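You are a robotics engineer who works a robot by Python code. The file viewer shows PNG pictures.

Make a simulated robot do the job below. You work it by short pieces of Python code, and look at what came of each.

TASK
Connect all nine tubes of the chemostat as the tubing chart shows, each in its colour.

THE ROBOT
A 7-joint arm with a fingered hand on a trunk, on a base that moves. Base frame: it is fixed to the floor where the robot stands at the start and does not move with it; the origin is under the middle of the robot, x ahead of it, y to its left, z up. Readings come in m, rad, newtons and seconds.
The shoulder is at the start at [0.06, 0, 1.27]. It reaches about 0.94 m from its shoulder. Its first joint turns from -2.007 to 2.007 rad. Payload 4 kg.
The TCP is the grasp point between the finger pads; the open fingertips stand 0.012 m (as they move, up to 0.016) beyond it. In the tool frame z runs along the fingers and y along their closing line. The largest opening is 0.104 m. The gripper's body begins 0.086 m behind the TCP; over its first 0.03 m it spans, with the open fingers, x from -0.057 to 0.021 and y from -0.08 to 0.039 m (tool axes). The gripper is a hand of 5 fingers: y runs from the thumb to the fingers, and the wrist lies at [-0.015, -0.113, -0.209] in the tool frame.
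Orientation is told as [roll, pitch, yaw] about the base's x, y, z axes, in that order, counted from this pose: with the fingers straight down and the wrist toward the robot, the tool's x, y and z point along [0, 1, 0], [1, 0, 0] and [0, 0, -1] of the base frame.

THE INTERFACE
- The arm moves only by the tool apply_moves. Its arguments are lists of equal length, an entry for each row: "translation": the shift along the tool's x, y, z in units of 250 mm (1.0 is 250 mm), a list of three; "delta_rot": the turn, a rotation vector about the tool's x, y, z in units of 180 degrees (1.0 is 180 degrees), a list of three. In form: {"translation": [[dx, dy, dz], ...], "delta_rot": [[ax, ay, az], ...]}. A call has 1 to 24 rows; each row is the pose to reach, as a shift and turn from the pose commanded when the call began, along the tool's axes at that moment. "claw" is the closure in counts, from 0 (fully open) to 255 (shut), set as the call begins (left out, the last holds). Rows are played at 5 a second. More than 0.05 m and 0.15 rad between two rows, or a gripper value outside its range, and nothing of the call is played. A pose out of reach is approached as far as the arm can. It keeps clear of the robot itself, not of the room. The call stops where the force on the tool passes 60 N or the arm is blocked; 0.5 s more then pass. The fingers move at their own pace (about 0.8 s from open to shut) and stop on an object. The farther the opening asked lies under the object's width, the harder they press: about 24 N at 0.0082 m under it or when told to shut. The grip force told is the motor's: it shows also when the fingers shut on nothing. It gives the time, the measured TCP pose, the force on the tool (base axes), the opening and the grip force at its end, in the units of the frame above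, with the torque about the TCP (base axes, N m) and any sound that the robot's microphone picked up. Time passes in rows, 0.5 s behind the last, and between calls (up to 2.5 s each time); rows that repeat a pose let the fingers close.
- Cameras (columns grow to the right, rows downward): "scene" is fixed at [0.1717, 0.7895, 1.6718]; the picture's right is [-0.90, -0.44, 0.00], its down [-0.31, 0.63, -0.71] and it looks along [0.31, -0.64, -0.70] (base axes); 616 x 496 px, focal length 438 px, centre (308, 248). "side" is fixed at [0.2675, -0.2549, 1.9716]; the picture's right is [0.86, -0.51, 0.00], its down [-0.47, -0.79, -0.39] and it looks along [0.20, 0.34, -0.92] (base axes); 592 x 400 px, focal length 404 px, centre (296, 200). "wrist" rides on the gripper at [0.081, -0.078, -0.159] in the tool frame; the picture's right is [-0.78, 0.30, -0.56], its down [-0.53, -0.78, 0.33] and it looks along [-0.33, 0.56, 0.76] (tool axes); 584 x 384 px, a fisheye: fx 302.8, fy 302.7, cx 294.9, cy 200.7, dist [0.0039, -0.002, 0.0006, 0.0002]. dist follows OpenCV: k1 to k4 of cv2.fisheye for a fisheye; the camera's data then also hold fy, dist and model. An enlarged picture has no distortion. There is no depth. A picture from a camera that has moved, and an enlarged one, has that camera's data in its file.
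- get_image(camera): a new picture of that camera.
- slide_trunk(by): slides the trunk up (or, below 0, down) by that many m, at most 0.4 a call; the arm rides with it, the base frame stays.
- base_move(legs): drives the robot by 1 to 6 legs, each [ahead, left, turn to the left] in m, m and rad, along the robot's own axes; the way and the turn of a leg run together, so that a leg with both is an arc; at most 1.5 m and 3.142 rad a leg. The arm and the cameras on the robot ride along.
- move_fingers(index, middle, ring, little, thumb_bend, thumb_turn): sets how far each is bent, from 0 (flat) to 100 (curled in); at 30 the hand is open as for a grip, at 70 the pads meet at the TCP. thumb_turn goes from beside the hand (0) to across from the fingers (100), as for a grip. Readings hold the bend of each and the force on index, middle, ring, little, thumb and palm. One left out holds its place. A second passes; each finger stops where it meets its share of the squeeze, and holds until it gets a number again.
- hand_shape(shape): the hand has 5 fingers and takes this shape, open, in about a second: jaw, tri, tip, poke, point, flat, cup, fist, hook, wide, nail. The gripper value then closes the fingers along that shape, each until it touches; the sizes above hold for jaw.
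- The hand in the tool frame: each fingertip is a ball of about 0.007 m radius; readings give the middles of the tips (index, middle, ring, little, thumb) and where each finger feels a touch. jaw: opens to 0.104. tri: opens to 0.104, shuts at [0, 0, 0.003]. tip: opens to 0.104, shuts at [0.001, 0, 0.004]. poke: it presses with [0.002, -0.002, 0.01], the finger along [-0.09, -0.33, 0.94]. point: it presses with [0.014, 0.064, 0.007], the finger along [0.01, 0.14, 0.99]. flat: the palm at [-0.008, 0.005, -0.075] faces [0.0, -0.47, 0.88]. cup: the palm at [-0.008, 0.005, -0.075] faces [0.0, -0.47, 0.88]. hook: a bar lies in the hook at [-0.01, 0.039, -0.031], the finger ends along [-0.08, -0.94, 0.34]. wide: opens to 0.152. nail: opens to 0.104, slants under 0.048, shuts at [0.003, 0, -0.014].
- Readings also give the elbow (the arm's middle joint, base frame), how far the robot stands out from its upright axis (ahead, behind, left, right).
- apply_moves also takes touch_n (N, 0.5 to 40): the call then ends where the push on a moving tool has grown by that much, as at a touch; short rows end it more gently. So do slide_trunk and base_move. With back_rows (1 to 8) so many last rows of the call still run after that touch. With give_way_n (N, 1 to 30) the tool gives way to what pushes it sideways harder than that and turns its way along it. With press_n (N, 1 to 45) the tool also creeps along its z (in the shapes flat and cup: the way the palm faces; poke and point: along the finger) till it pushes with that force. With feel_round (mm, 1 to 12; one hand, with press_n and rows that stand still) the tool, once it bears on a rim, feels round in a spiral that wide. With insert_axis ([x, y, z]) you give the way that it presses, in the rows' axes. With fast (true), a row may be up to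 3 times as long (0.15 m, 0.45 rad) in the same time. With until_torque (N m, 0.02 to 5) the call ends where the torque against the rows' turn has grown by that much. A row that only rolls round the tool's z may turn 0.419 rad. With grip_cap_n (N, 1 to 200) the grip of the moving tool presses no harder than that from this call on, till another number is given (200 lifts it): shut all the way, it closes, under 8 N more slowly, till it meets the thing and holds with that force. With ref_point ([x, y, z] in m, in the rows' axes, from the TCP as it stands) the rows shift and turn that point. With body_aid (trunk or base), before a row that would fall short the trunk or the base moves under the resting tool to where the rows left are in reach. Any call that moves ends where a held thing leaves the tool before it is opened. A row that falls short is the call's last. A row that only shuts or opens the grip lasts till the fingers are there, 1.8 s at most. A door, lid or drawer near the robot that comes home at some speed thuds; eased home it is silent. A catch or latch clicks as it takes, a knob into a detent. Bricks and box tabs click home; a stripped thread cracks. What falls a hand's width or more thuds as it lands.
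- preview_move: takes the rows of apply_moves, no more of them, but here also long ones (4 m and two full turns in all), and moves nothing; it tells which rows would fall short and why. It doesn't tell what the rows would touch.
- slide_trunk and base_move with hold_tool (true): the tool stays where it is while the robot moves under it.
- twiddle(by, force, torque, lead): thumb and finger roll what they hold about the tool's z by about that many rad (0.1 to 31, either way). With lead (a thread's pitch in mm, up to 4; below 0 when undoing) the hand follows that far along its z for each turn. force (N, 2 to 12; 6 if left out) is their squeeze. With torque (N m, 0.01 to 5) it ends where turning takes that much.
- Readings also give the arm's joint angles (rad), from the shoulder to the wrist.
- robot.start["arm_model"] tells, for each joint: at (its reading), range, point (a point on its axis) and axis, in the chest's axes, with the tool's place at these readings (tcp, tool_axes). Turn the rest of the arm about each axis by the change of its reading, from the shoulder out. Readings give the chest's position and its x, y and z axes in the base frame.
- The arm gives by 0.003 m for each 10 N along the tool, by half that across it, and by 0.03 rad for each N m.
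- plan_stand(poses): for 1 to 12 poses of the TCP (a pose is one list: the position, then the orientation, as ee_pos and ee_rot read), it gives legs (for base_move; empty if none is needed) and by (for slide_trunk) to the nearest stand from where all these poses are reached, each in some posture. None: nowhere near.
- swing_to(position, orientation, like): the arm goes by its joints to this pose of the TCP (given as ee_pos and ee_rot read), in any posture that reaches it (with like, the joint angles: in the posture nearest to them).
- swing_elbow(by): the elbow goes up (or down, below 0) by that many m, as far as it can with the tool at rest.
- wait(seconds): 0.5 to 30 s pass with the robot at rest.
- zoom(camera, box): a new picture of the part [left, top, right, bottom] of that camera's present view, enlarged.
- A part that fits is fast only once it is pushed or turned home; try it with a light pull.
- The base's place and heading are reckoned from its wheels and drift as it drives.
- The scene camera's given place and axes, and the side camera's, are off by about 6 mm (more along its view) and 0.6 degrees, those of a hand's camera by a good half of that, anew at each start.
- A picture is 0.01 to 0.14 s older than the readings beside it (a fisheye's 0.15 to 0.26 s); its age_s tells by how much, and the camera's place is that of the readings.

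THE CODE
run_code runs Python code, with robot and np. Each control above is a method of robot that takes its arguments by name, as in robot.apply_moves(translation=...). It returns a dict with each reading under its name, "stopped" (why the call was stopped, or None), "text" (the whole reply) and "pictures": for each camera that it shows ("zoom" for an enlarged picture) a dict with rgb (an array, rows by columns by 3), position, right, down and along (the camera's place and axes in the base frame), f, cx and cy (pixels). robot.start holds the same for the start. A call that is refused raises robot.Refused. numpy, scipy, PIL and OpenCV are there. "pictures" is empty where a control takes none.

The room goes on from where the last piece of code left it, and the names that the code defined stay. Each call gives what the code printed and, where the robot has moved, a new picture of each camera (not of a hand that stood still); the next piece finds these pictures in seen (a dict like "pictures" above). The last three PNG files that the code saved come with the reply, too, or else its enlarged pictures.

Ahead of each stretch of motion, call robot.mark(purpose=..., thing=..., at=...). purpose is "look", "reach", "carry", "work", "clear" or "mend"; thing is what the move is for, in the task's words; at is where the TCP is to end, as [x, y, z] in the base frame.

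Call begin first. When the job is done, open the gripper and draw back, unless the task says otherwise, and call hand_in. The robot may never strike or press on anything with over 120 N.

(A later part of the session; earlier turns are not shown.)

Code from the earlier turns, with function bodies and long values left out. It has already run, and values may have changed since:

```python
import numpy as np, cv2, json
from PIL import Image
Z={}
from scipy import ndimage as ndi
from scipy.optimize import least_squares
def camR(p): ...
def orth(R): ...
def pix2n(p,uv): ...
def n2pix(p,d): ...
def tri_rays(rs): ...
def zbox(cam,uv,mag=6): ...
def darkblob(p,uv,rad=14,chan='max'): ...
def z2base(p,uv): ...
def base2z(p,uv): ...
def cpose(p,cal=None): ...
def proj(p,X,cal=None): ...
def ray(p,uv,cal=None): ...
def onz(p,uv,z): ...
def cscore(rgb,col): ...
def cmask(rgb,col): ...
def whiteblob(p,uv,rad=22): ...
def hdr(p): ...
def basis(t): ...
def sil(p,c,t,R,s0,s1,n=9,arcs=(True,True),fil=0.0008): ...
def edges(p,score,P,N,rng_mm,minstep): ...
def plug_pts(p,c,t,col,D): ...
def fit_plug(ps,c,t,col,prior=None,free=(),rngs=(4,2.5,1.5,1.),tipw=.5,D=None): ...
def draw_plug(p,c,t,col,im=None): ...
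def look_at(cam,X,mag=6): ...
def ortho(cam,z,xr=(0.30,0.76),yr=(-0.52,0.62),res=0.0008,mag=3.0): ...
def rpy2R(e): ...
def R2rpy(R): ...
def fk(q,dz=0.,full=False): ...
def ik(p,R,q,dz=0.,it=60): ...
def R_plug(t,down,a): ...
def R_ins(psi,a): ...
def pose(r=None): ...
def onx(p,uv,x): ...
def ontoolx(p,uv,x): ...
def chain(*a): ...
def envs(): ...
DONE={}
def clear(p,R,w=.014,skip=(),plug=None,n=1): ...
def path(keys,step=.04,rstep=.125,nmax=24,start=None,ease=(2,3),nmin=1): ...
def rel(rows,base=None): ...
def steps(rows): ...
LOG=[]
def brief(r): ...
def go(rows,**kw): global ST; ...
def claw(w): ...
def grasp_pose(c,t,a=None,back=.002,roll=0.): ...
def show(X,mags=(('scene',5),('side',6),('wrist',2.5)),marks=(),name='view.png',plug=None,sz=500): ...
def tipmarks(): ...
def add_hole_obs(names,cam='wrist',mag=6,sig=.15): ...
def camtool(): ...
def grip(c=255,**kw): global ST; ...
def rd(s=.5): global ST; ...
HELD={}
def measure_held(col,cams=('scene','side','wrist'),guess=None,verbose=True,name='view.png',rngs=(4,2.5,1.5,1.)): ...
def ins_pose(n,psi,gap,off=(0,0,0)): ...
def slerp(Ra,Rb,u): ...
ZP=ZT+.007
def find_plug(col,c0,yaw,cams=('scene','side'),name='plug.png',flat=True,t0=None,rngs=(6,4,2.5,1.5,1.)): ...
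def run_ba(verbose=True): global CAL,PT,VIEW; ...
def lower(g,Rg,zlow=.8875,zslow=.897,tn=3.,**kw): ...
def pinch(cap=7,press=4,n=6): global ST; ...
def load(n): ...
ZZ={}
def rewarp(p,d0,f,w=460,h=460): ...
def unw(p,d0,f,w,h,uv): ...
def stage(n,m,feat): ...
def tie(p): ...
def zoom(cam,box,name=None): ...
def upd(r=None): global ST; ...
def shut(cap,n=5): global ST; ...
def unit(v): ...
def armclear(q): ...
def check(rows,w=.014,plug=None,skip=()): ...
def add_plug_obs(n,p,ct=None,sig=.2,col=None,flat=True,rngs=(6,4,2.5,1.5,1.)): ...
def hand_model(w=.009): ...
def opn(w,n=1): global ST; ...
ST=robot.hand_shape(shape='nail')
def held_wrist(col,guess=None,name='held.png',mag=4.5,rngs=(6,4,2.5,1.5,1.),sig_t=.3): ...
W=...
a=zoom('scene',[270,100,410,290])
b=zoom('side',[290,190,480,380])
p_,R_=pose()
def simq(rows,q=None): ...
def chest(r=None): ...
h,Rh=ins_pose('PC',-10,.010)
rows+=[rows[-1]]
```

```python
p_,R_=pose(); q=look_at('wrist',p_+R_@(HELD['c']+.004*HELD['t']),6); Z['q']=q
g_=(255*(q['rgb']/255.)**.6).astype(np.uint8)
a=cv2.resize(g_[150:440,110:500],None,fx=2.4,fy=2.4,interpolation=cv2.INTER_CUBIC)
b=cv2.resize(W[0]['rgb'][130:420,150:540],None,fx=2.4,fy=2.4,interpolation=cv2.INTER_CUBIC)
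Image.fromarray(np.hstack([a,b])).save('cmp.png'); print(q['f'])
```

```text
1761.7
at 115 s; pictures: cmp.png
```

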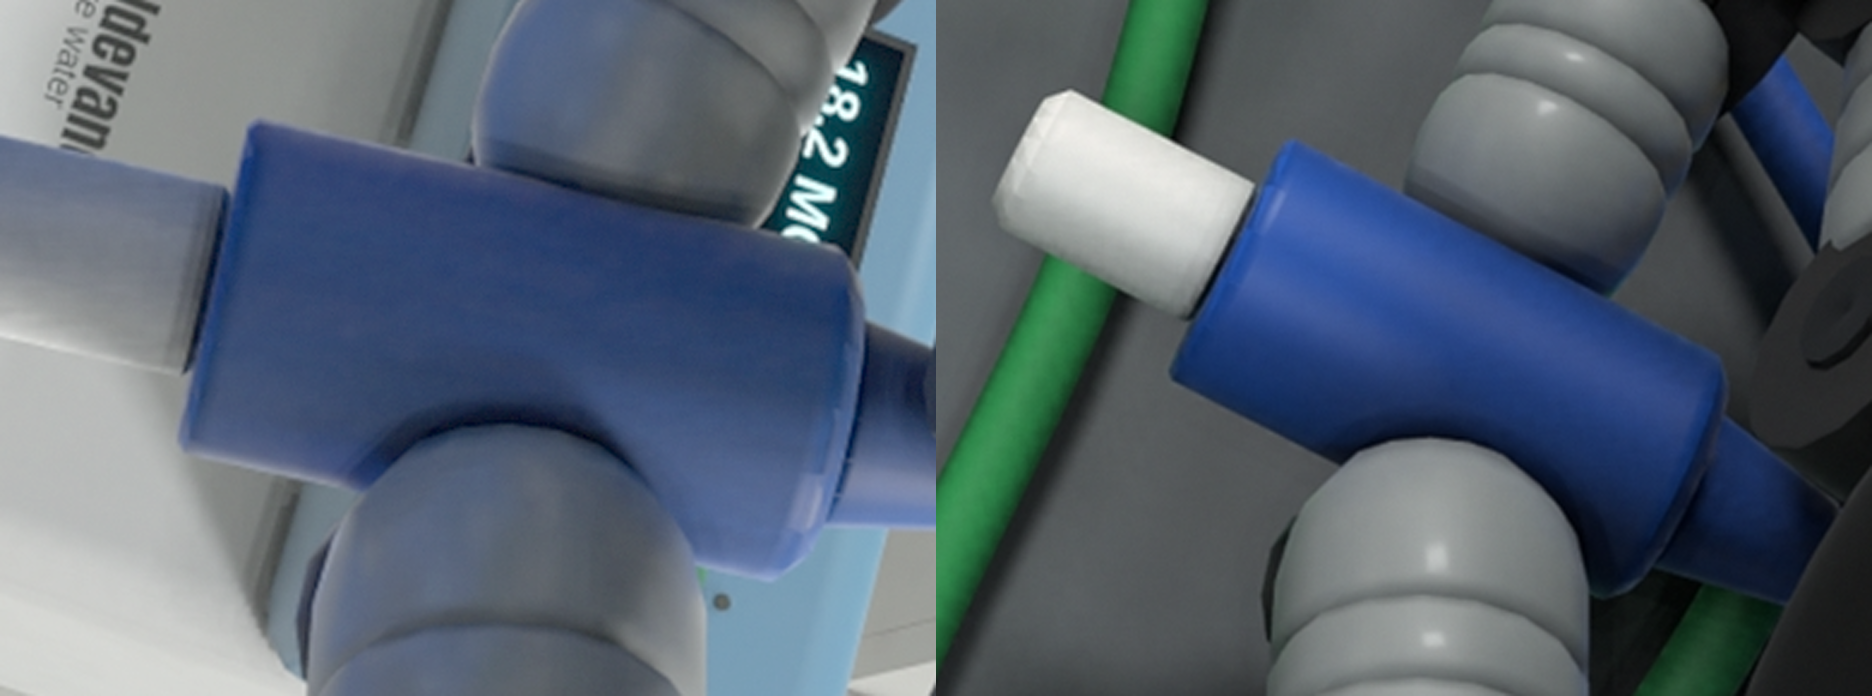

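```python
PR=dict(R=.007,L=.013,c1=.0006,c2=.0012,r=.0028,rb=.0038,l=.012,c3=.001)
ANG=np.linspace(0,2*np.pi,48,endpoint=False)
def hulls(p,c,t,col,D):
    a,b=basis(t); ring=np.outer(np.cos(ANG),a)+np.outer(np.sin(ANG),b); r=D['rb'] if col=='B' else D['r']; L=D['L']; R=D['R']; out=[]
    for cs in (((L,R-D['c1']),(L-D['c1'],R),(-L+D['c2'],R),(-L,R-D['c2'])),((L+.0003,r),(L+D['l']-D['c3'],r),(L+D['l'],r-D['c3']))):
        U=proj(p,np.concatenate([c+s*t+rr*ring for s,rr in cs])); i=cv2.convexHull((U-U.mean(0)).astype(np.float32),returnPoints=False)[:,0]; V=U[i]
        E=np.roll(V,-1,0)-V; ln=np.linalg.norm(E,axis=1); N=np.c_[E[:,1],-E[:,0]]/np.maximum(ln,1e-9)[:,None]
        if ((V-V.mean(0))*N).sum()<0: N=-N
        out.append((V,E,N,ln))
    return out
def hdist(H,U): return (U@H[2].T-(H[0]*H[2]).sum(1))[:,H[3]>1e-3].max(1)
def hsample(H,ds):
    V,E,N,ln=H; s=np.r_[0,np.cumsum(ln)]; u=np.arange(ds/2,s[-1],ds); k=np.searchsorted(s,u,'right')-1
    return V[k]+E[k]*((u-s[k])/ln[k])[:,None],N[k]
def hidden(p,U,c,use_hand):
    if not use_hand: return np.zeros(len(U),bool)
    o,Rc=cpose(p); pp,RR=pose(); nm,X,r=hand_model(max(ST['width'],.008)); X=pp+X@RR.T; dz=(X-o)@Rc[:,2]; m=np.zeros(len(U),bool); dc=np.linalg.norm(c-o)
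    for n,x,rr,z in zip(nm,X,r,dz):
        if z<.02 or n in('cam','wrist') and p['cam']=='wrist' or np.linalg.norm(x-o)>dc+.001: continue
        if p['cam']=='wrist' and not n.startswith('t'): continue
        m|=np.linalg.norm(U-proj(p,x),axis=1)<(rr+.0005)*p['f']/z
    return m
def fit2(ps,c,t,col,prior=None,free=(),rngs=(1.5,.9,.5,.4),use_hand=True,shift=None,D=None):
    D=dict(D or PR); c=np.array(c,float); t=unit(t); sh=np.zeros((len(ps),2)); shift=shift or [1e-3]*len(ps)
    IM=[ndi.gaussian_filter((p['rgb']/255.)**.7,(.7,.7,0)) for p in ps]; CS=[cscore(p['rgb'],col) for p in ps]
    for rng in rngs:
        E=[]
        for ip,(p,im,cs) in enumerate(zip(ps,IM,CS)):
            o,Rc=cpose(p); sc=p['f']/((c-o)@Rc[:,2])/1000; Hb,Ht=hulls(p,c,t,col,D); face=(o-c-D['L']*t)@t>0; e=[]
            for j,H in enumerate((Hb,Ht)):
                U,N=hsample(H,max(1.*sc,3)); ok=~hidden(p,U,c,use_hand)
                if j==0 and face: ok&=hdist(Ht,U)>.3*sc
                if j==0 and (o-c+D['L']*t)@t<0: ok&=~((N@unit(proj(p,c-.01*t)-proj(p,c))>.5)&(np.abs(np.cross(U-proj(p,c),unit(proj(p,c+.01*t)-proj(p,c))))<4.6*sc))
                if j==1: ok&=(hdist(Hb,U)>.3*sc)
                U,N=U[ok]+sh[ip]*sc,N[ok]; m=max(3,rng*sc); k=np.arange(-m-3,m+3.01,.5); Q=U[:,None]+k[None,:,None]*N[:,None]-.5
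                S=np.stack([ndi.map_coordinates(im[...,ch],[Q[...,1],Q[...,0]],order=1,mode='nearest') for ch in range(3)],-1)
                G=np.linalg.norm(ndi.gaussian_filter1d(S,1.5,axis=1,order=1,mode='nearest'),axis=2)*2
                if len(U)==0: e.append(np.zeros((0,2))); continue
                jj=np.argmax((G*(1-.3*np.abs(k)/(m+3)))[:,6:-6],1)+6; ii=np.arange(len(U)); g0,g1,g2=G[ii,jj-1],G[ii,jj],G[ii,jj+1]
                good=(g1>.012)&(g1>=g0)&(g1>=g2); off=k[jj]+np.clip(.25*(g0-g2)/np.minimum(g0-2*g1+g2,-1e-9),-.5,.5); P=U+off[:,None]*N
                ins=ndi.map_coordinates(cs,(P-max(2.5,.5*sc)*N-.5).T[::-1],order=1,mode='nearest')
                good&=(ins>.1) if j==0 else (ins<.3)
                e.append(P[good])
            E.append((e,sc))
        a_,b_=basis(t); nf=len(free)
        def un(x):
            DD=dict(D)
            for k,f in enumerate(free): DD[f]=D[f]+x[5+k]
            return c+x[:3],unit(t+x[3]*a_+x[4]*b_),DD,x[5+nf:].reshape(-1,2)
        def res(x,pr=True):
            cc,tt,DD,ss=un(x); r=[]
            for p,(e,sc),s_ in zip(ps,E,ss):
                for H,P in zip(hulls(p,cc,tt,col,DD),e):
                    if len(P): r.append(hdist(H,P-s_*sc)/sc/np.hypot(.07,.35/sc))
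            if pr:
                r+=[x[:3]/.01,x[3:5]/.3,(ss/np.array(shift)[:,None]).ravel()]
                if prior: r.append(np.atleast_1d(prior(cc,tt)))
            return np.concatenate(r) if r else np.zeros(1)
        def lossf(z):
            rho=np.array([np.log1p(z),1/(1+z),-1/(1+z)**2]); rho[:,nd:]=np.array([z[nd:],np.ones(len(z)-nd),np.zeros(len(z)-nd)]); return rho
        x0=np.r_[np.zeros(5+nf),sh.ravel()]; nd=len(res(x0,False))
        s=least_squares(res,x0,x_scale=[1e-3]*3+[.05]*2+[1e-3]*nf+[1.]*sh.size,diff_step=None,loss=lossf,f_scale=max(1.5,rng*3),max_nfev=25)
        r=res(s.x,False); c,t,D,sh=un(s.x)
    return c,t,dict(D=D,n=len(r),inl=int((np.abs(r)<2).sum()),sh=sh,E=E)
def draw2(p,c,t,col,info=None,k=0,D=None,s=1.6,half=None):
    im=cv2.resize((255*(p['rgb']/255.)**.8).astype(np.uint8),None,fx=s,fy=s,interpolation=cv2.INTER_CUBIC); off=info['sh'][k]*info['E'][k][1] if info else 0
    for H in hulls(p,c,t,col,D or PR): cv2.polylines(im,[(((H[0]+off)*s-.5)*8).astype(np.int32)],True,(255,0,255),1,cv2.LINE_AA,3)
    if info:
        for P in info['E'][k][0]:
            for u in P: cv2.circle(im,(int((u[0]*s-.5)*8),int((u[1]*s-.5)*8)),12,(0,255,255),-1,cv2.LINE_AA,3)
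    return im
ims=[]
for n,c0,t0 in (('154_zoom',[.4807,.5264,ZP],[0,1,0]),('197_zoom',[.507,.507,ZP],[-.06,1,.03])):
    p=ZZ[n]; c,t,i=fit_plug([p],c0,t0,'B',prior=lambda c,t:[(c[2]-ZP)/.003])
    c,t,i=fit2([p],c,t,'B',free=('L','c1','c2','rb','l','c3'),use_hand=False); print(n,c,t,{k:round(v*1000,2) for k,v in i['D'].items()},i['inl'],i['n'])
    ims.append(draw2(p,c,t,'B',i,D=i['D'],s=1.2))
q=Z['q']; c,t,i=fit2([q],p_+R_@HELD['c'],R_@HELD['t'],'B',free=('L','c1','c2','rb','l','c3')); tt=R_.T@t
print(R_.T@(c-p_),np.degrees(np.arctan2(tt[2],tt[0])),np.degrees(np.arcsin(tt[1])),{k:round(v*1000,2) for k,v in i['D'].items()},i['inl'],i['n'])
ims.append(draw2(q,c,t,'B',i,D=i['D'],s=1.2)); Image.fromarray(np.hstack(ims)).save('cmp.png')
```

```text
154_zoom [0.4804 0.5255 0.8861] [-0.0228  0.9978  0.0628] {'R': 7.0, 'L': np.float64(13.29), 'c1': np.float64(1.18), 'c2': np.float64(1.2), 'r': 2.8, 'rb': np.float64(3.97), 'l': np.float64(11.58), 'c3': np.float64(1.16)} 96 100
197_zoom [0.5081 0.5076 0.8865] [-0.0582  0.9975  0.0401] {'R': 7.0, 'L': np.float64(13.17), 'c1': np.float64(0.97), 'c2': np.float64(1.15), 'r': 2.8, 'rb': np.float64(4.01), 'l': np.float64(11.72), 'c3': np.float64(1.17)} 91 91
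[ 0.0027  0.0013 -0.0077] 24.09998861878841 -9.070747279219859 {'R': 7.0, 'L': np.float64(13.3), 'c1': np.float64(0.24), 'c2': np.float64(0.82), 'r': 2.8, 'rb': np.float64(4.07), 'l': np.float64(12.77), 'c3': np.float64(1.11)} 59 69
at 115 s; pictures: none, as the robot has not moved
```

View /workdir/runs/start0/cmp.png

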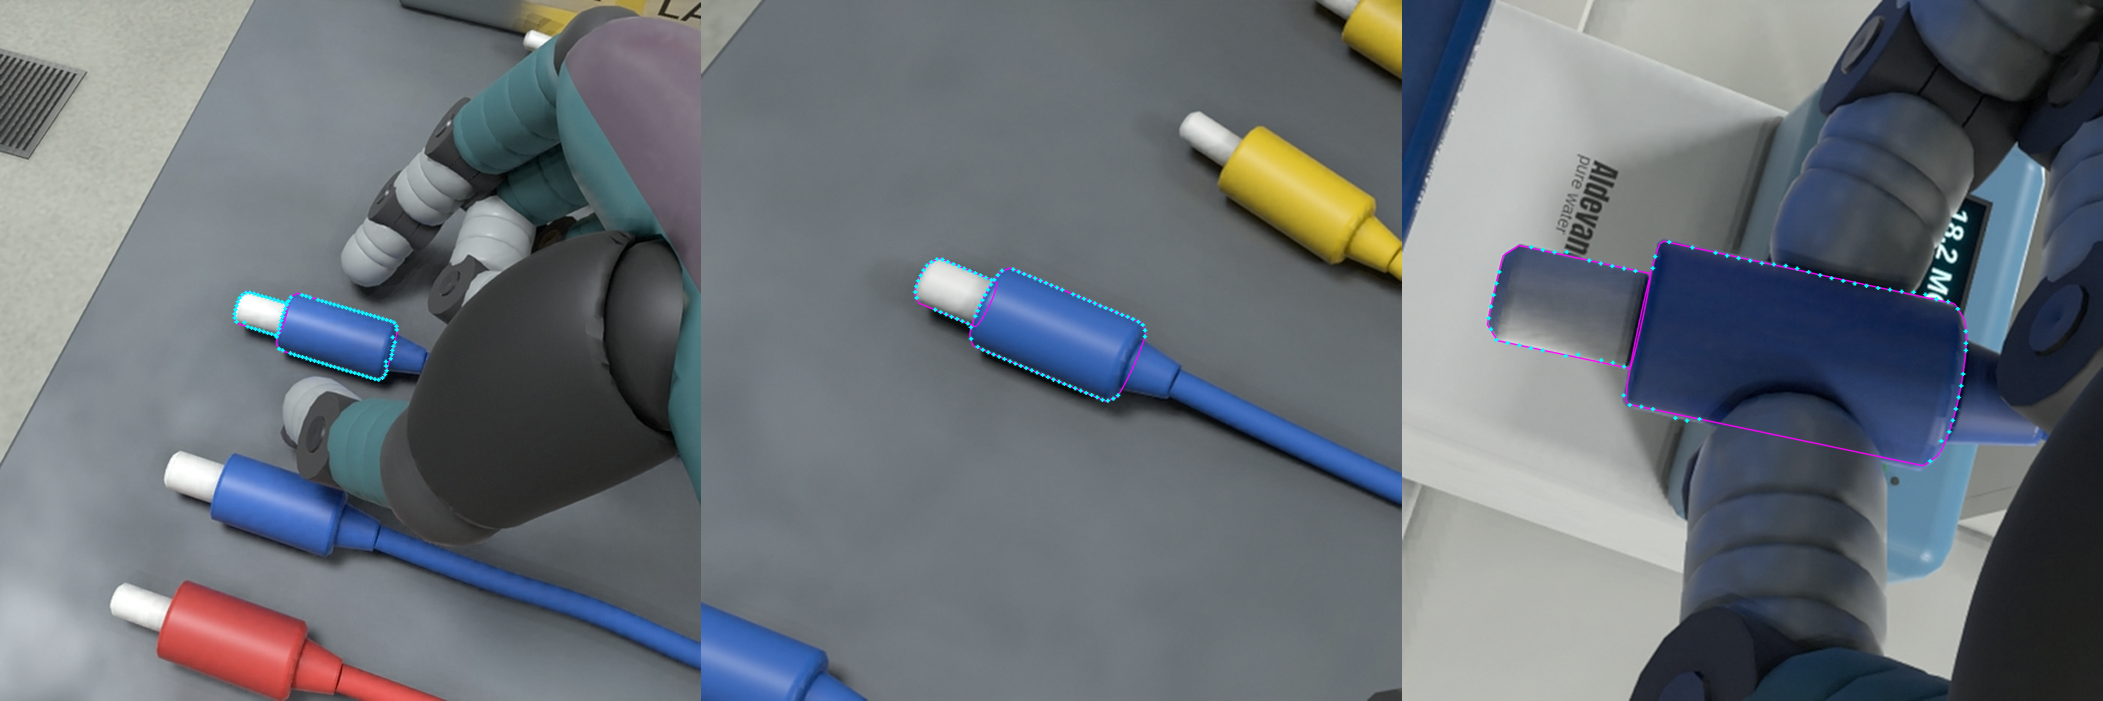

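```python
PR.update(R=.00692,rb=.00395,r=.00295,c1=.0007,c2=.0011,c3=.0011)
TOUCH=[]
def touchmid():
    "middle of the two pads' touch points, averaged over this hold"
    T=[]
    for l in LOG[::-1][:4]:
        tc=l.get('touch')
        if not tc or l['width']>.0125 or l['width']<.004: break
        if isinstance(tc[0],list) and isinstance(tc[4],list): T.append((np.array(tc[0])+np.array(tc[4]))/2)
    return np.mean(T,0)
print(ST.get('touch'),touchmid())
def ang(tt): return np.degrees(np.arctan2(tt[2],tt[0])).round(1),np.degrees(np.arcsin(tt[1])).round(1)
def held(col=None,guess=None,cams=('wrist',),name='held.png',coarse=True,sig=.001):
    col=col or HELD['col']; p,R=pose(); c0,t0=guess or (HELD['c'],HELD['t']); c,t=p+R@c0,R@t0; m=p+R@touchmid()
    ps=[look_at(k,c+.005*t,6 if k!='wrist' else 5) for k in cams]
    def pri(c,t): d=m-c; return (d-(d@t)*t)/sig
    if coarse:
        tg=t.copy(); c,t,i=fit_plug(ps[:1],c,t,col,prior=lambda c,t:np.r_[pri(c,t)*3,(t-tg)/.1],rngs=(6,4,2.5,1.5))
    c,t,i=fit2(ps,c,t,col,prior=pri,shift=[1e-3 if k=='wrist' else .8 for k in cams])
    ct,tt=R.T@(c-p),R.T@t; HELD.update(c=ct,t=tt,col=col); d=m-c
    print('held',(ct*1000).round(1),'a,side',ang(tt),'pinch at',round((d@t)*1000,1),'miss',(R.T@(d-(d@t)*t)*1000).round(1),'inl',i['inl'],i['n'],'shift',i['sh'].round(1).tolist(),'| world tip',c+.025*t,'tilt',np.degrees(t[:2]).round(1))
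    if name:
        ims=[draw2(q,c,t,col,i,k,s=640/q['rgb'].shape[0])[:638] for k,q in enumerate(ps)]; Image.fromarray(np.hstack(ims)).save(name)
    return c,t
HELD.update(c=np.array([.005,-.002,-.013]),t=unit([.9,-.155,.4]))
held('B',sig=.003,name=None); held('B',name='held1.png'); print(PT['PC'])
```

```text
[[0.0028, 0.0052, -0.014], None, None, None, [0.0031, -0.0087, -0.0146]] [ 0.0029 -0.0016 -0.0142]
held [  5.4  -1.7 -12.8] a,side (np.float64(26.2), np.float64(-7.9)) pinch at -2.9 miss [ 0.  -0.4 -0.1] inl 58 73 shift [[0.0, 0.0]] | world tip [ 0.6479 -0.3945  0.9654] tilt [10.2 -5.4]
held [  5.5  -1.8 -12.9] a,side (np.float64(26.5), np.float64(-8.0)) pinch at -2.9 miss [-0.1 -0.3  0. ] inl 57 72 shift [[-0.0, -0.0]] | world tip [ 0.6478 -0.3946  0.9653] tilt [10.4 -5.6]
[ 0.6429 -0.3912  0.9558]
at 120 s; pictures: held1.png
```

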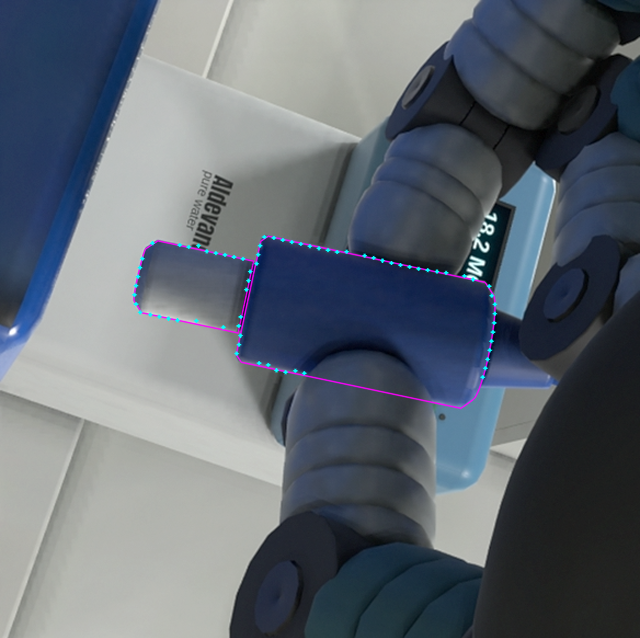

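```python
h,Rh=ins_pose('PC',-10,.004)
rows=path([(h,Rh)],step=.005,rstep=.05); rows+=[rows[-1]]
go(rows)
held()
ps=show(PT['PC']+[0,0,.01],mags=(('scene',6),('side',6),('wrist',4)),marks=[(PT[n],.0005) for n in('PA','PB','PC')],plug=(pose()[0]+pose()[1]@HELD['c'],pose()[1]@HELD['t'],'B'))
```

```text
t 124.5 stop None pos [0.6562, -0.3912, 0.9847] F [0.5, 0.2, -0.5] T [-0.03, -0.02, 0.03] w 0.0075 grip 5.2 ff [5.6, 0.0, 0.0, 0.1, 5.5, 0.1]
  q [0.59, 1.323, -0.634, 0.991, -1.133, -1.529, -0.154] elbow [0.3452, -0.1919, 1.2583] trunk [-0.753, 0.237] tips [0.004, 0.0107, -0.0145] [0.0024, -0.0141, -0.0152]
  > touch: [[0.0032, 0.0059, -0.0141], -, -, -, [0.0033, -0.0082, -0.015]]
  > joints allow a turn about the tool's z of: [6.283, -3.316]
  > stops so far: 1
  off [-0.7443  1.5105  0.4436] [-0.05  0.29 -0.34]
held [  5.6  -1.7 -12.7] a,side (np.float64(26.4), np.float64(-8.3)) pinch at -3.0 miss [ 0.1 -0.2 -0.3] inl 72 74 shift [[0.0, -0.0]] | world tip [ 0.6421 -0.3896  0.9602] tilt [-0.5 -0.3]
at 127 s; pictures: scene, wrist, side, held.png, view.png
```

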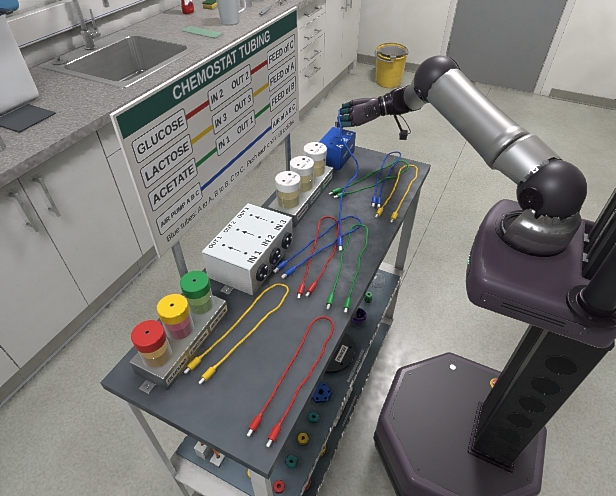

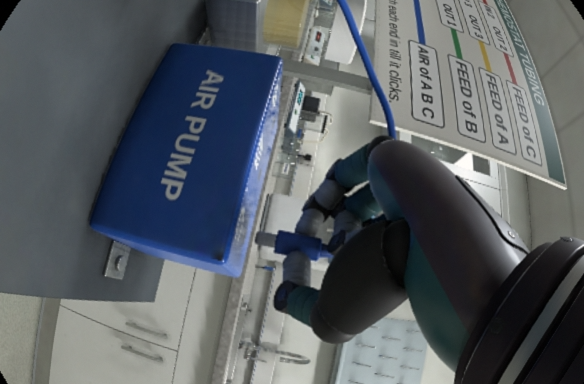

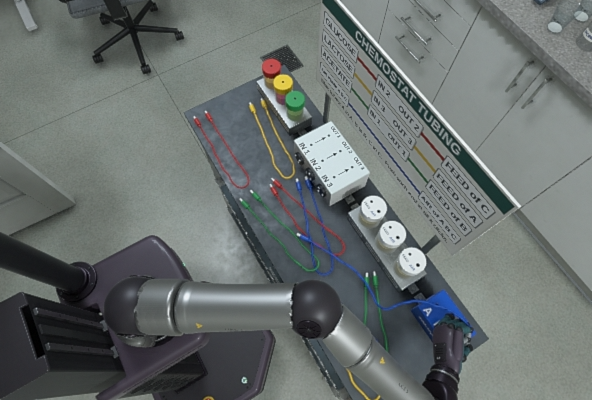

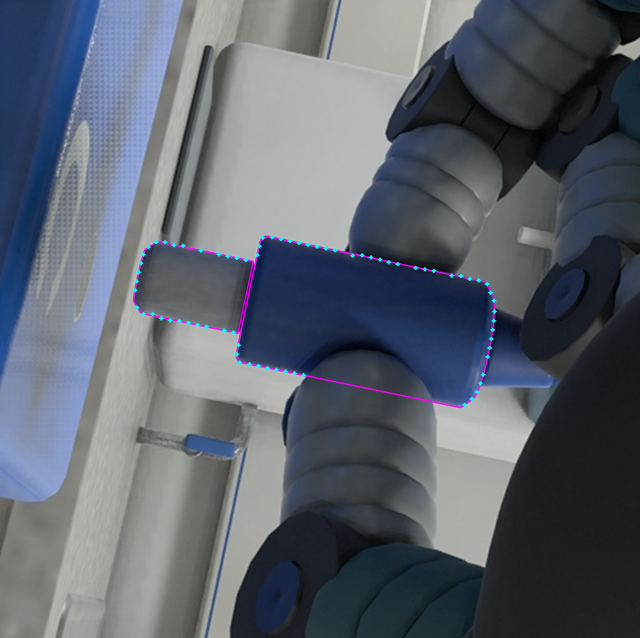

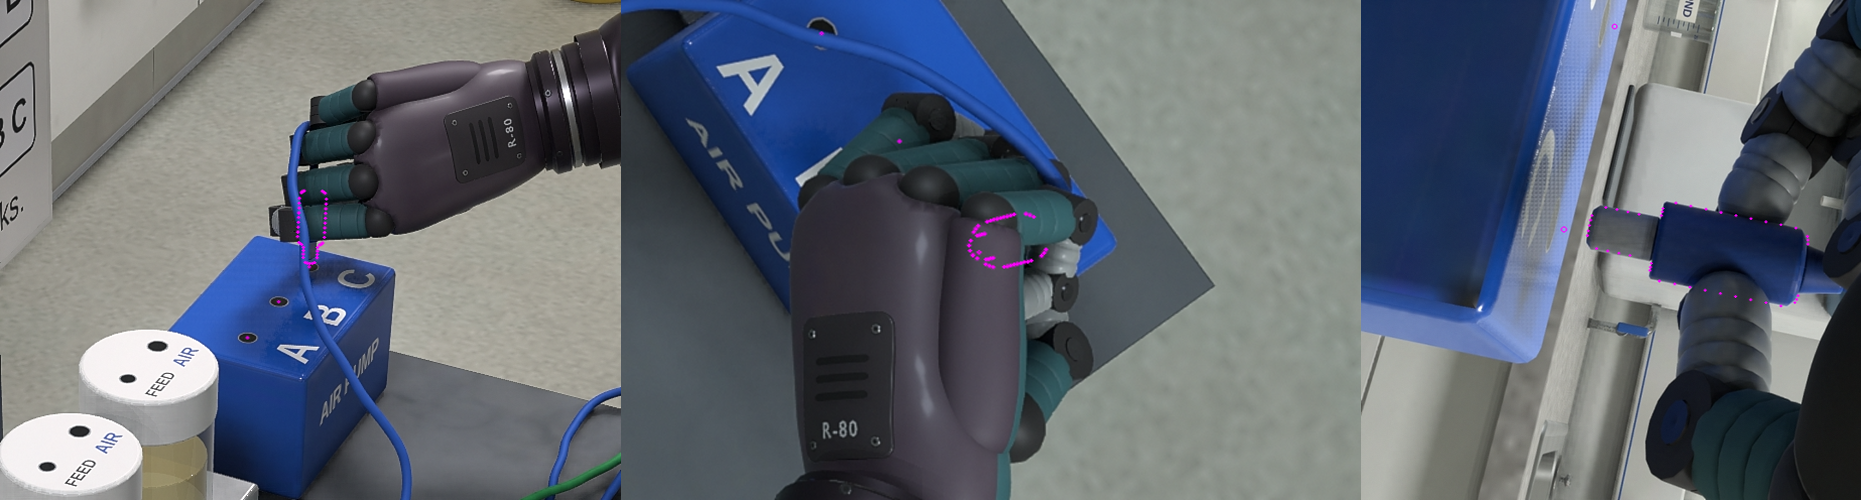

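```python
def tipview(n,cams=('scene','side','wrist'),name='tip.png',mm=44,sz=616):
    p,R=pose(); c,t=p+R@HELD['c'],R@HELD['t']; ims=[]; X=PT[n]+[0,0,.006]
    for k in cams:
        q=look_at(k,X,6); o,Rc=cpose(q); d=Rc.T@(X-o); f=sz/mm*1000*d[2]*(d[2]/np.linalg.norm(d))**.5
        h=dict(q,f=f,cx=sz/2-f*d[0]/d[2],cy=sz/2-f*d[1]/d[2]); im=rewarp(q,d,f,sz,sz); im=(255*(im/255.)**.8).astype(np.uint8)
        r=.0045 if HELD['col']=='B' else .0035
        for u in proj(h,PT[n]+r*np.c_[np.cos(ANG),np.sin(ANG),0*ANG][::3]): cv2.circle(im,(int(u[0]),int(u[1])),1,(0,255,0),-1)
        for H in hulls(h,c,t,HELD['col'],PR):
            for u in hsample(H,14)[0]: cv2.circle(im,(int(u[0]),int(u[1])),1,(255,0,255),-1)
        u=proj(h,c+t*(PT[n][2]-c[2])/t[2]); cv2.drawMarker(im,(int(u[0]),int(u[1])),(255,0,255),0,9); ims.append(im)
    Image.fromarray(np.hstack(ims)).save(name)
tipview('PC',('scene','wrist'),sz=800)
```

```text
at 130 s; pictures: tip.png
```

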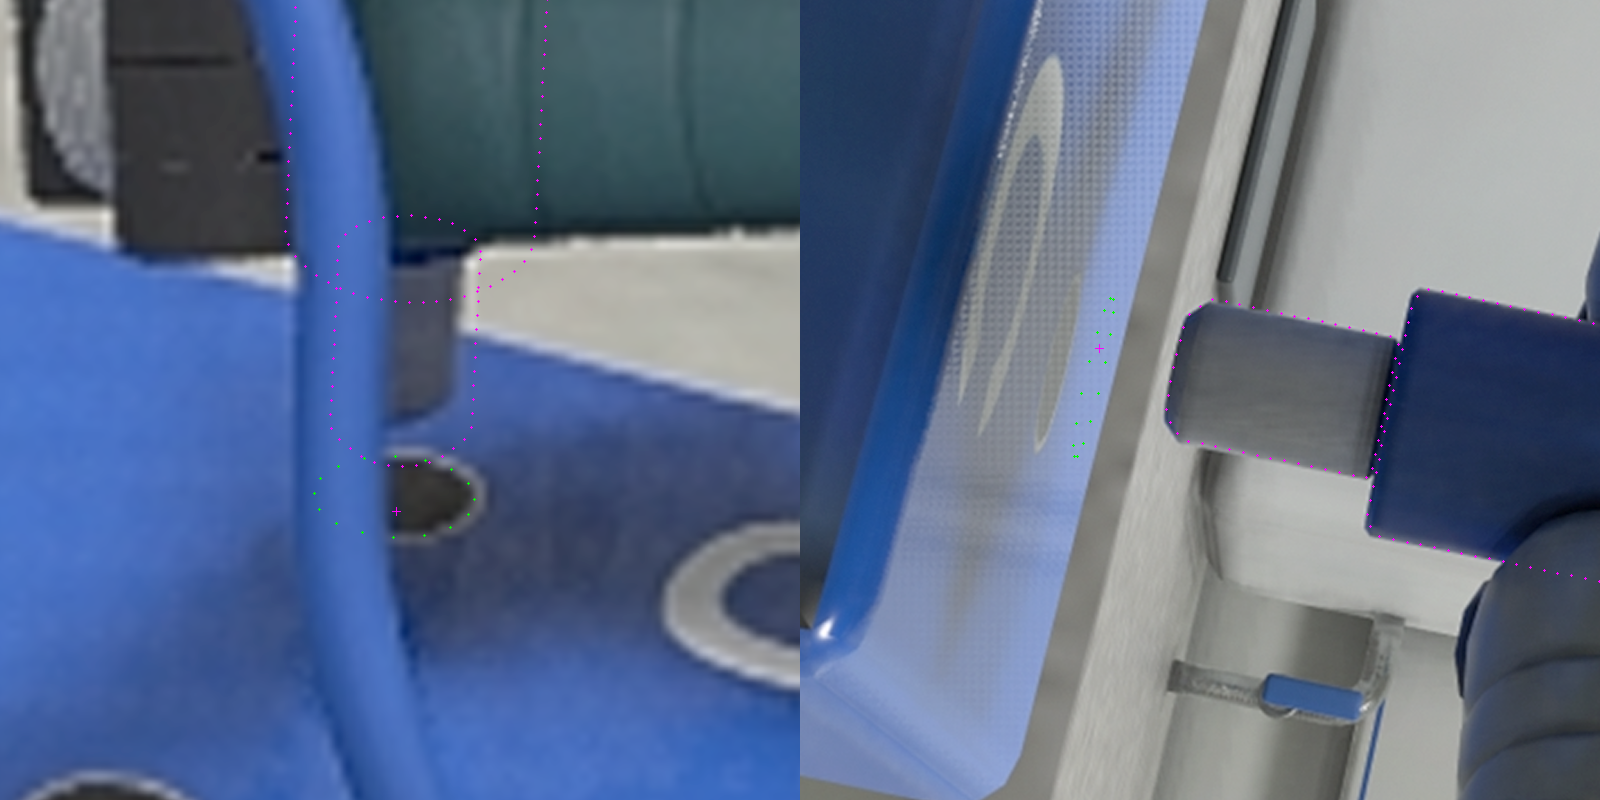

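```python
def push(dxy,depth,tn,step=.002,**kw):
    p,R=pose(); n=int(np.ceil(depth/step)); rows=[]
    for i in range(n): rows.append((p+np.r_[np.array(dxy)*min(1,(i+1)/1.5),-depth*(i+1)/n],R))
    z0=p[2]; go(rows,touch_n=tn,**kw); print('  sank',round((z0-pose()[0][2])*1000,1))
robot.mark(purpose='work',thing='push blue tube end into port C of the air pump',at=(pose()[0]-[0,0,.018]).tolist())
push([-.0002,-.0013],.020,5)
held(); tipview('PC',('scene','wrist'),sz=700)
```

```text
t 132.5 stop stopped in row 10: the force on the tool changed by as much as was asked; the commanded pose now lies on the row's line, as far along as the tool got pos [0.6564, -0.3932, 0.972] F [0.0, 0.8, 2.2] T [-0.01, -0.01, 0.0] w 0.0069 grip 12.2 ff [11.3, 0.0, 0.0, 0.1, 11.2, 0.0]
  q [0.599, 1.353, -0.627, 0.967, -1.126, -1.522, -0.162] elbow [0.3432, -0.1927, 1.2483] trunk [-0.753, 0.237] tips [0.0042, 0.0088, -0.0138] [0.0018, -0.013, -0.015]
  > touch: [[0.0037, 0.0052, -0.0143], -, -, -, [0.003, -0.0076, -0.0149]]
  > joints allow a turn about the tool's z of: [6.283, -3.316]
  > stops so far: 1
  > stopped in row 10: the force on the tool changed by as much as was asked; the commanded pose now lies on the row's line, as far along as the tool got
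  off [ 0.4 -0.7  7.3] [0. 0. 0.]
  sank 12.7
held [  5.1  -1.9 -14.2] a,side (np.float64(62.0), np.float64(10.3)) pinch at -1.2 miss [-1.5  0.6  0.7] inl 36 45 shift [[-0.0, -0.0]] | world tip [ 0.6569 -0.3881  0.9543] tilt [35.6  7.9]
at 133 s; pictures: scene, wrist, side, held.png, tip.png
```

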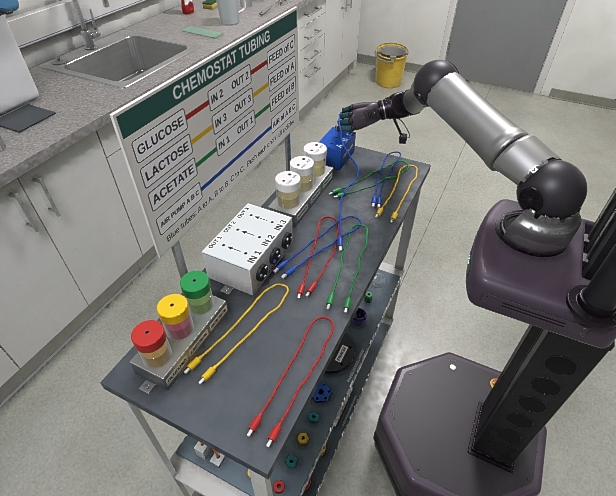

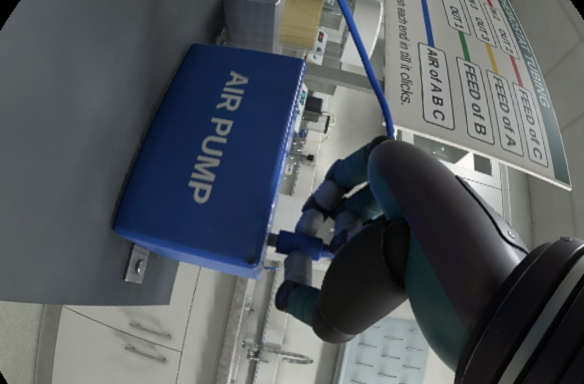

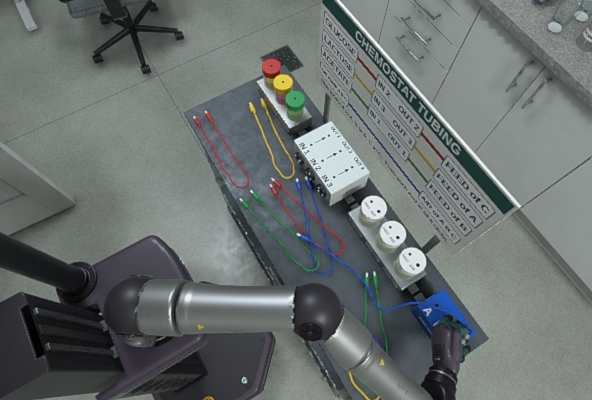

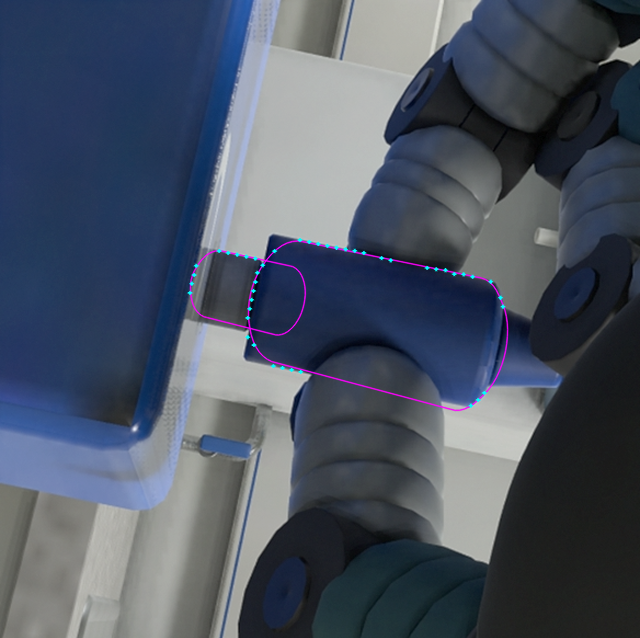

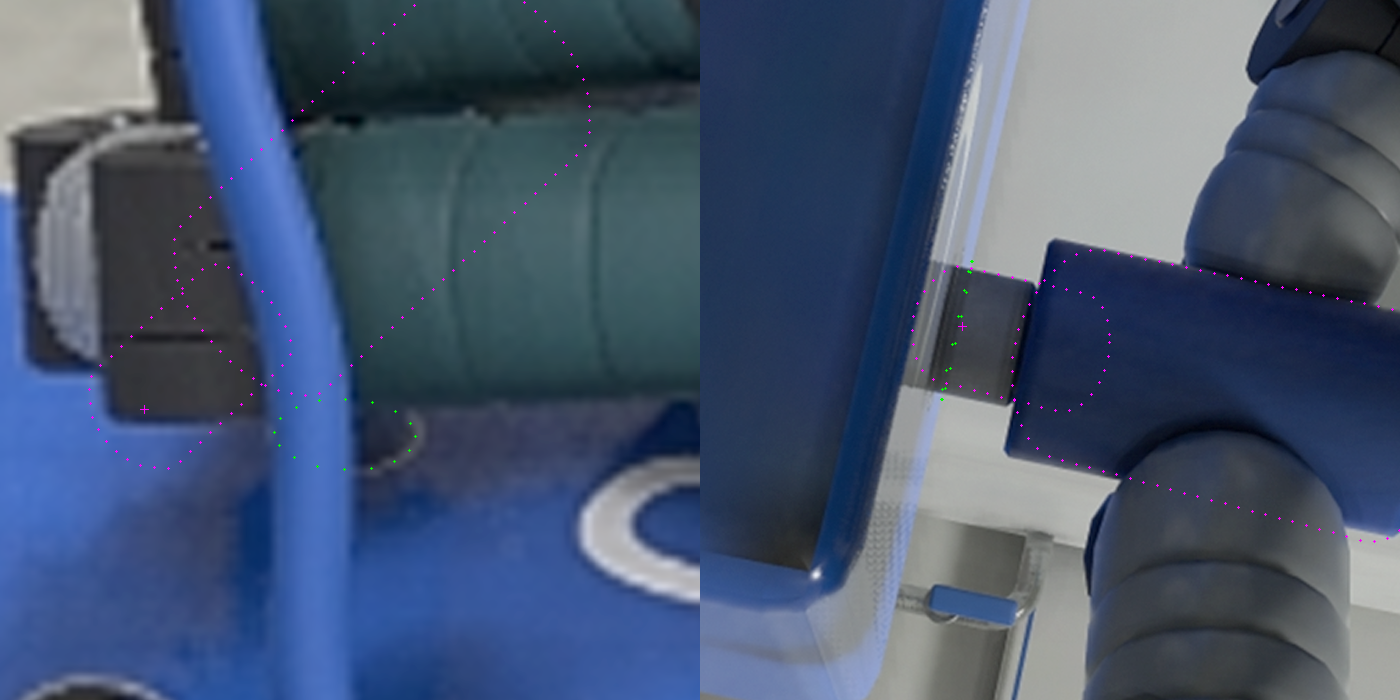

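```python
HELD.update(c=np.array([.0048,-.0017,-.013]),t=unit([.887,-.144,.44]))
push([0,0],.012,14,step=.0015)
tipview('PC',('scene','wrist'),sz=600)
```

```text
t 134.7 stop None pos [0.6575, -0.3926, 0.964] F [-0.9, 0.1, 8.5] T [0.01, 0.12, 0.02] w 0.0068 grip 11.8 ff [12.2, 0.0, 0.1, 0.0, 12.0, 0.1]
  q [0.604, 1.372, -0.623, 0.951, -1.121, -1.518, -0.169] elbow [0.3427, -0.196, 1.243] trunk [-0.753, 0.237] tips [0.0042, 0.0108, -0.0129] [0.0009, -0.0116, -0.0158]
  > touch: [[0.0033, 0.0059, -0.0138], -, -, -, [0.0015, -0.0072, -0.0154]]
  > joints allow a turn about the tool's z of: [6.283, -3.316]
  > heard: snap
  > stops so far: 1
  off [1.1 0.6 4. ] [-0.13 -0.26 -0.15]
  sank 8.0
at 135 s; pictures: scene, wrist, side, tip.png
```

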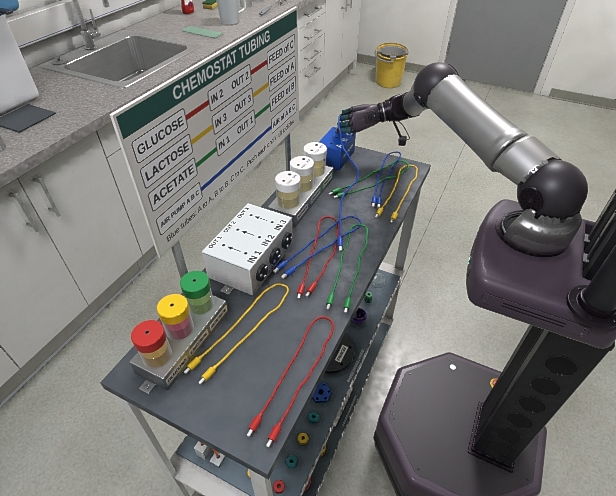

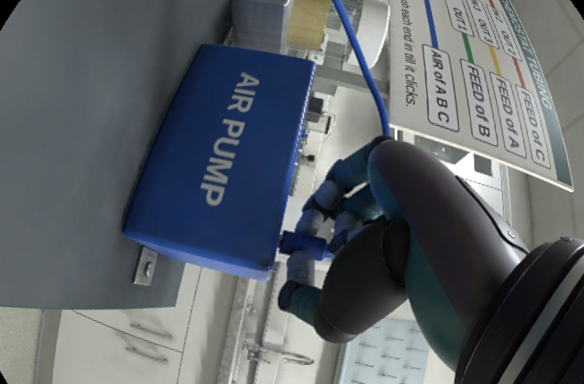

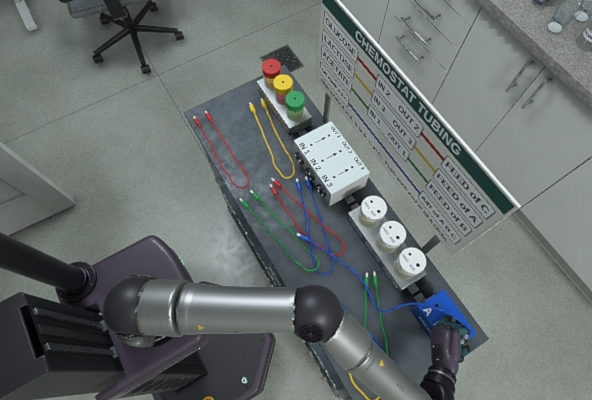

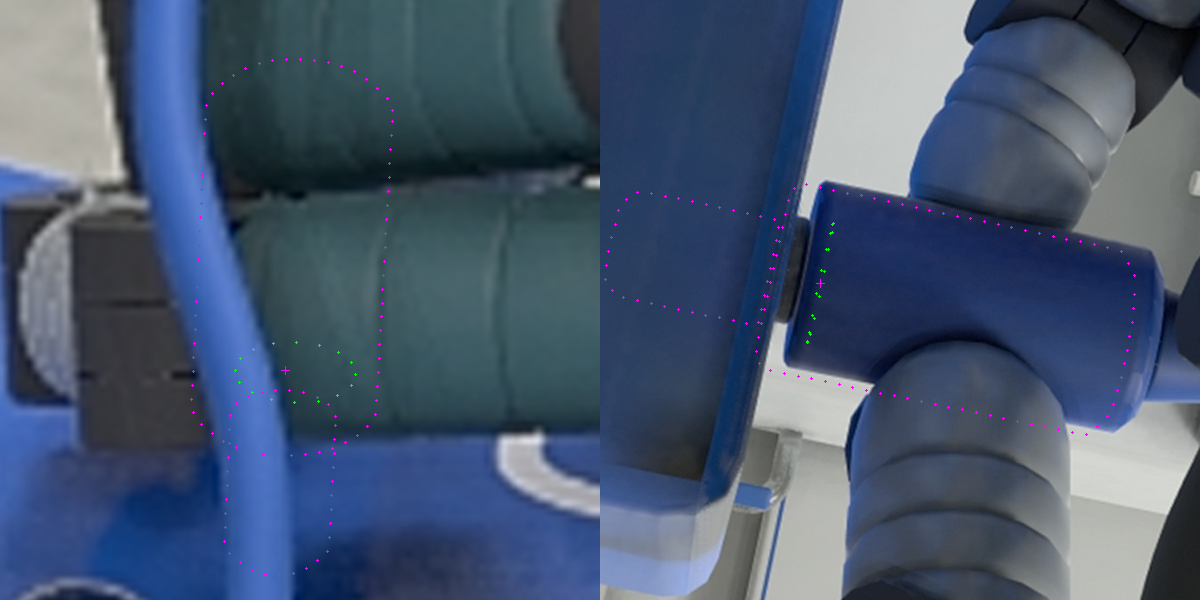

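```python
def pull(tn=10.5,up=.013,step=.0015):
    p,R=pose(); n=int(np.ceil(up/step)); go([(p+[0,0,up*(i+1)/n],R) for i in range(n)],touch_n=tn); print('  rose',round((pose()[0][2]-p[2])*1000,1))
pull()
tipview('PC',('scene','wrist'),sz=600)
```

```text
t 136.9 stop None pos [0.6573, -0.3939, 0.9708] F [-0.8, 0.8, -8.4] T [-0.02, -0.15, -0.02] w 0.0061 grip 11.9 ff [12.2, 0.0, 0.0, 0.0, 11.6, 0.0]
  q [0.6, 1.356, -0.625, 0.967, -1.124, -1.522, -0.168] elbow [0.3419, -0.1937, 1.246] trunk [-0.753, 0.237] tips [0.0035, 0.009, -0.0133] [0.0032, -0.0135, -0.0155]
  > touch: [[0.0033, 0.0054, -0.0126], -, -, -, [0.0045, -0.008, -0.0141]]
  > joints allow a turn about the tool's z of: [6.283, -3.316]
  > stops so far: 1
  off [-0.2 -1.3 -6.2] [ 0.   -0.   -0.06]
  rose 6.8
at 137 s; pictures: scene, wrist, side, tip.png
```

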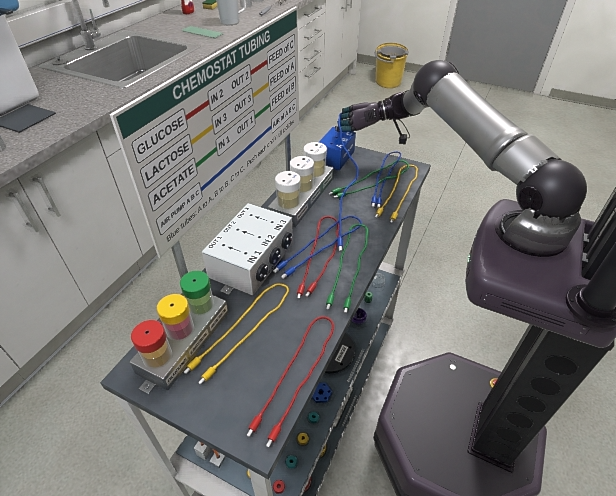

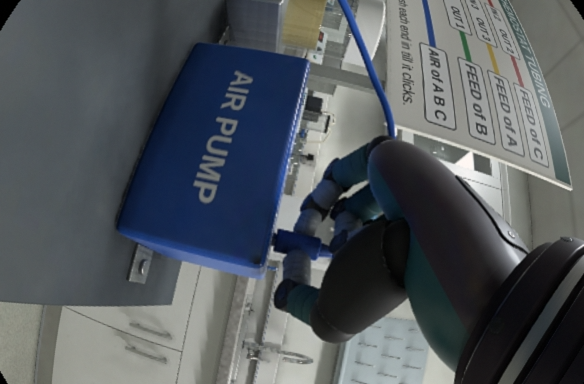

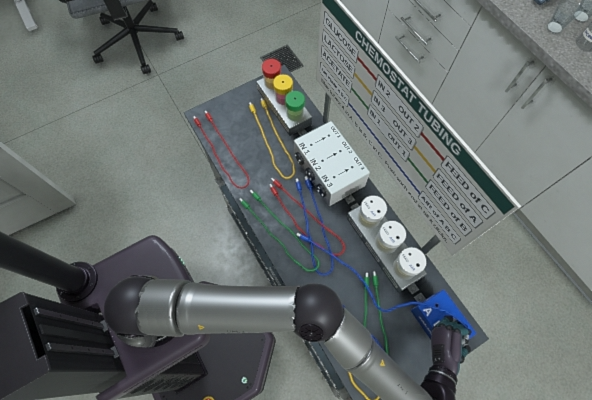

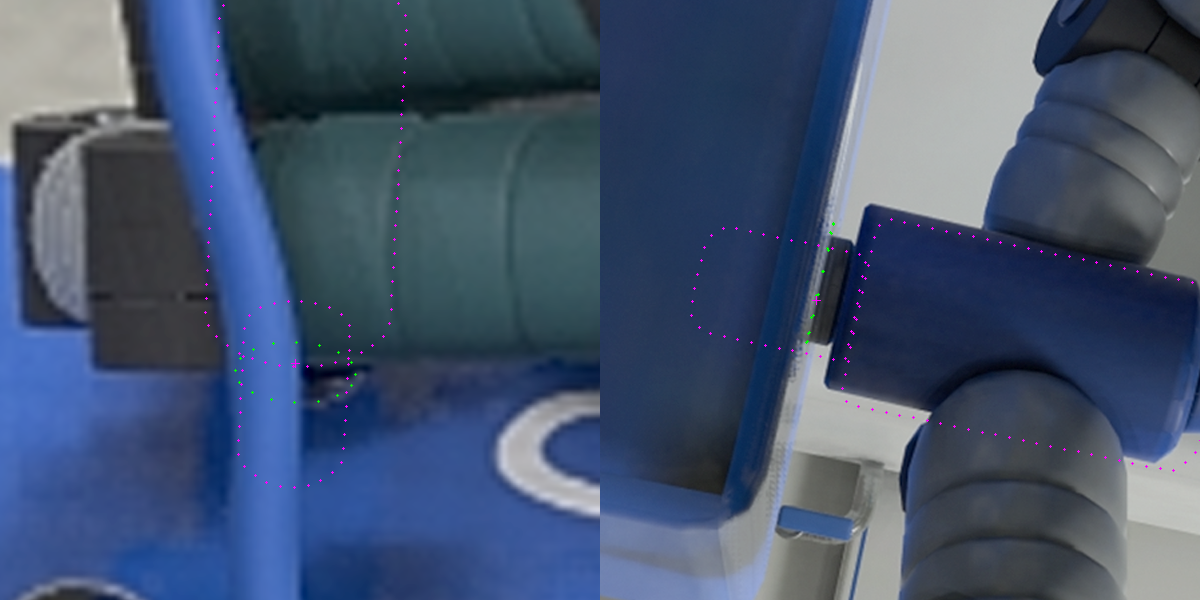

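```python
DONE['PC']='B'
def release(back=.05,up=.03,w=.024,dz=-.003):
    p,R=pose(); d=unit(np.r_[R[:2,2],0])
    rows=[(p+[0,0,dz],R),(p+[0,0,dz],R)]+path([(p-d*back*.6+[0,0,.004],R),(p-d*back+[0,0,up],R)],step=.014,start=(p+[0,0,dz],R),ease=(2,1))
    return rows
rows=release(); robot.mark(purpose='clear',thing='blue tube end in port C of the air pump',at=rows[-1][0].tolist())
go(rows,claw=claw(.024))
def top(cam='side',xr=(.33,.72),yr=(-.48,.36),name=None,res=.0006):
    Image.fromarray(ortho(cam,ZP-.002,xr=xr,yr=yr,res=res,mag=4)).save(name or 'top_%s.png'%cam)
top('side'); top('scene')
```

```text
t 139.1 stop None pos [0.608, -0.3846, 1.0028] F [0.0, 0.0, -0.6] T [0.02, -0.03, 0.01] w 0.0248 grip 0.0 ff [0.0, 0.1, 0.0, 0.1, 0.0, 0.0]
  q [0.579, 1.225, -0.661, 1.196, -1.166, -1.62, -0.244] elbow [0.3364, -0.1799, 1.2903] trunk [-0.753, 0.237] tips [0.0031, 0.0195, -0.0138] [0.0022, -0.0197, -0.0159]
  > joints allow a turn about the tool's z of: [6.283, -3.316]
  > stops so far: 1
  off [-0.1602  0.0653  2.    ] [0.2  0.3  0.16]
at 139 s; pictures: scene, wrist, side, top_side.png, top_scene.png
```

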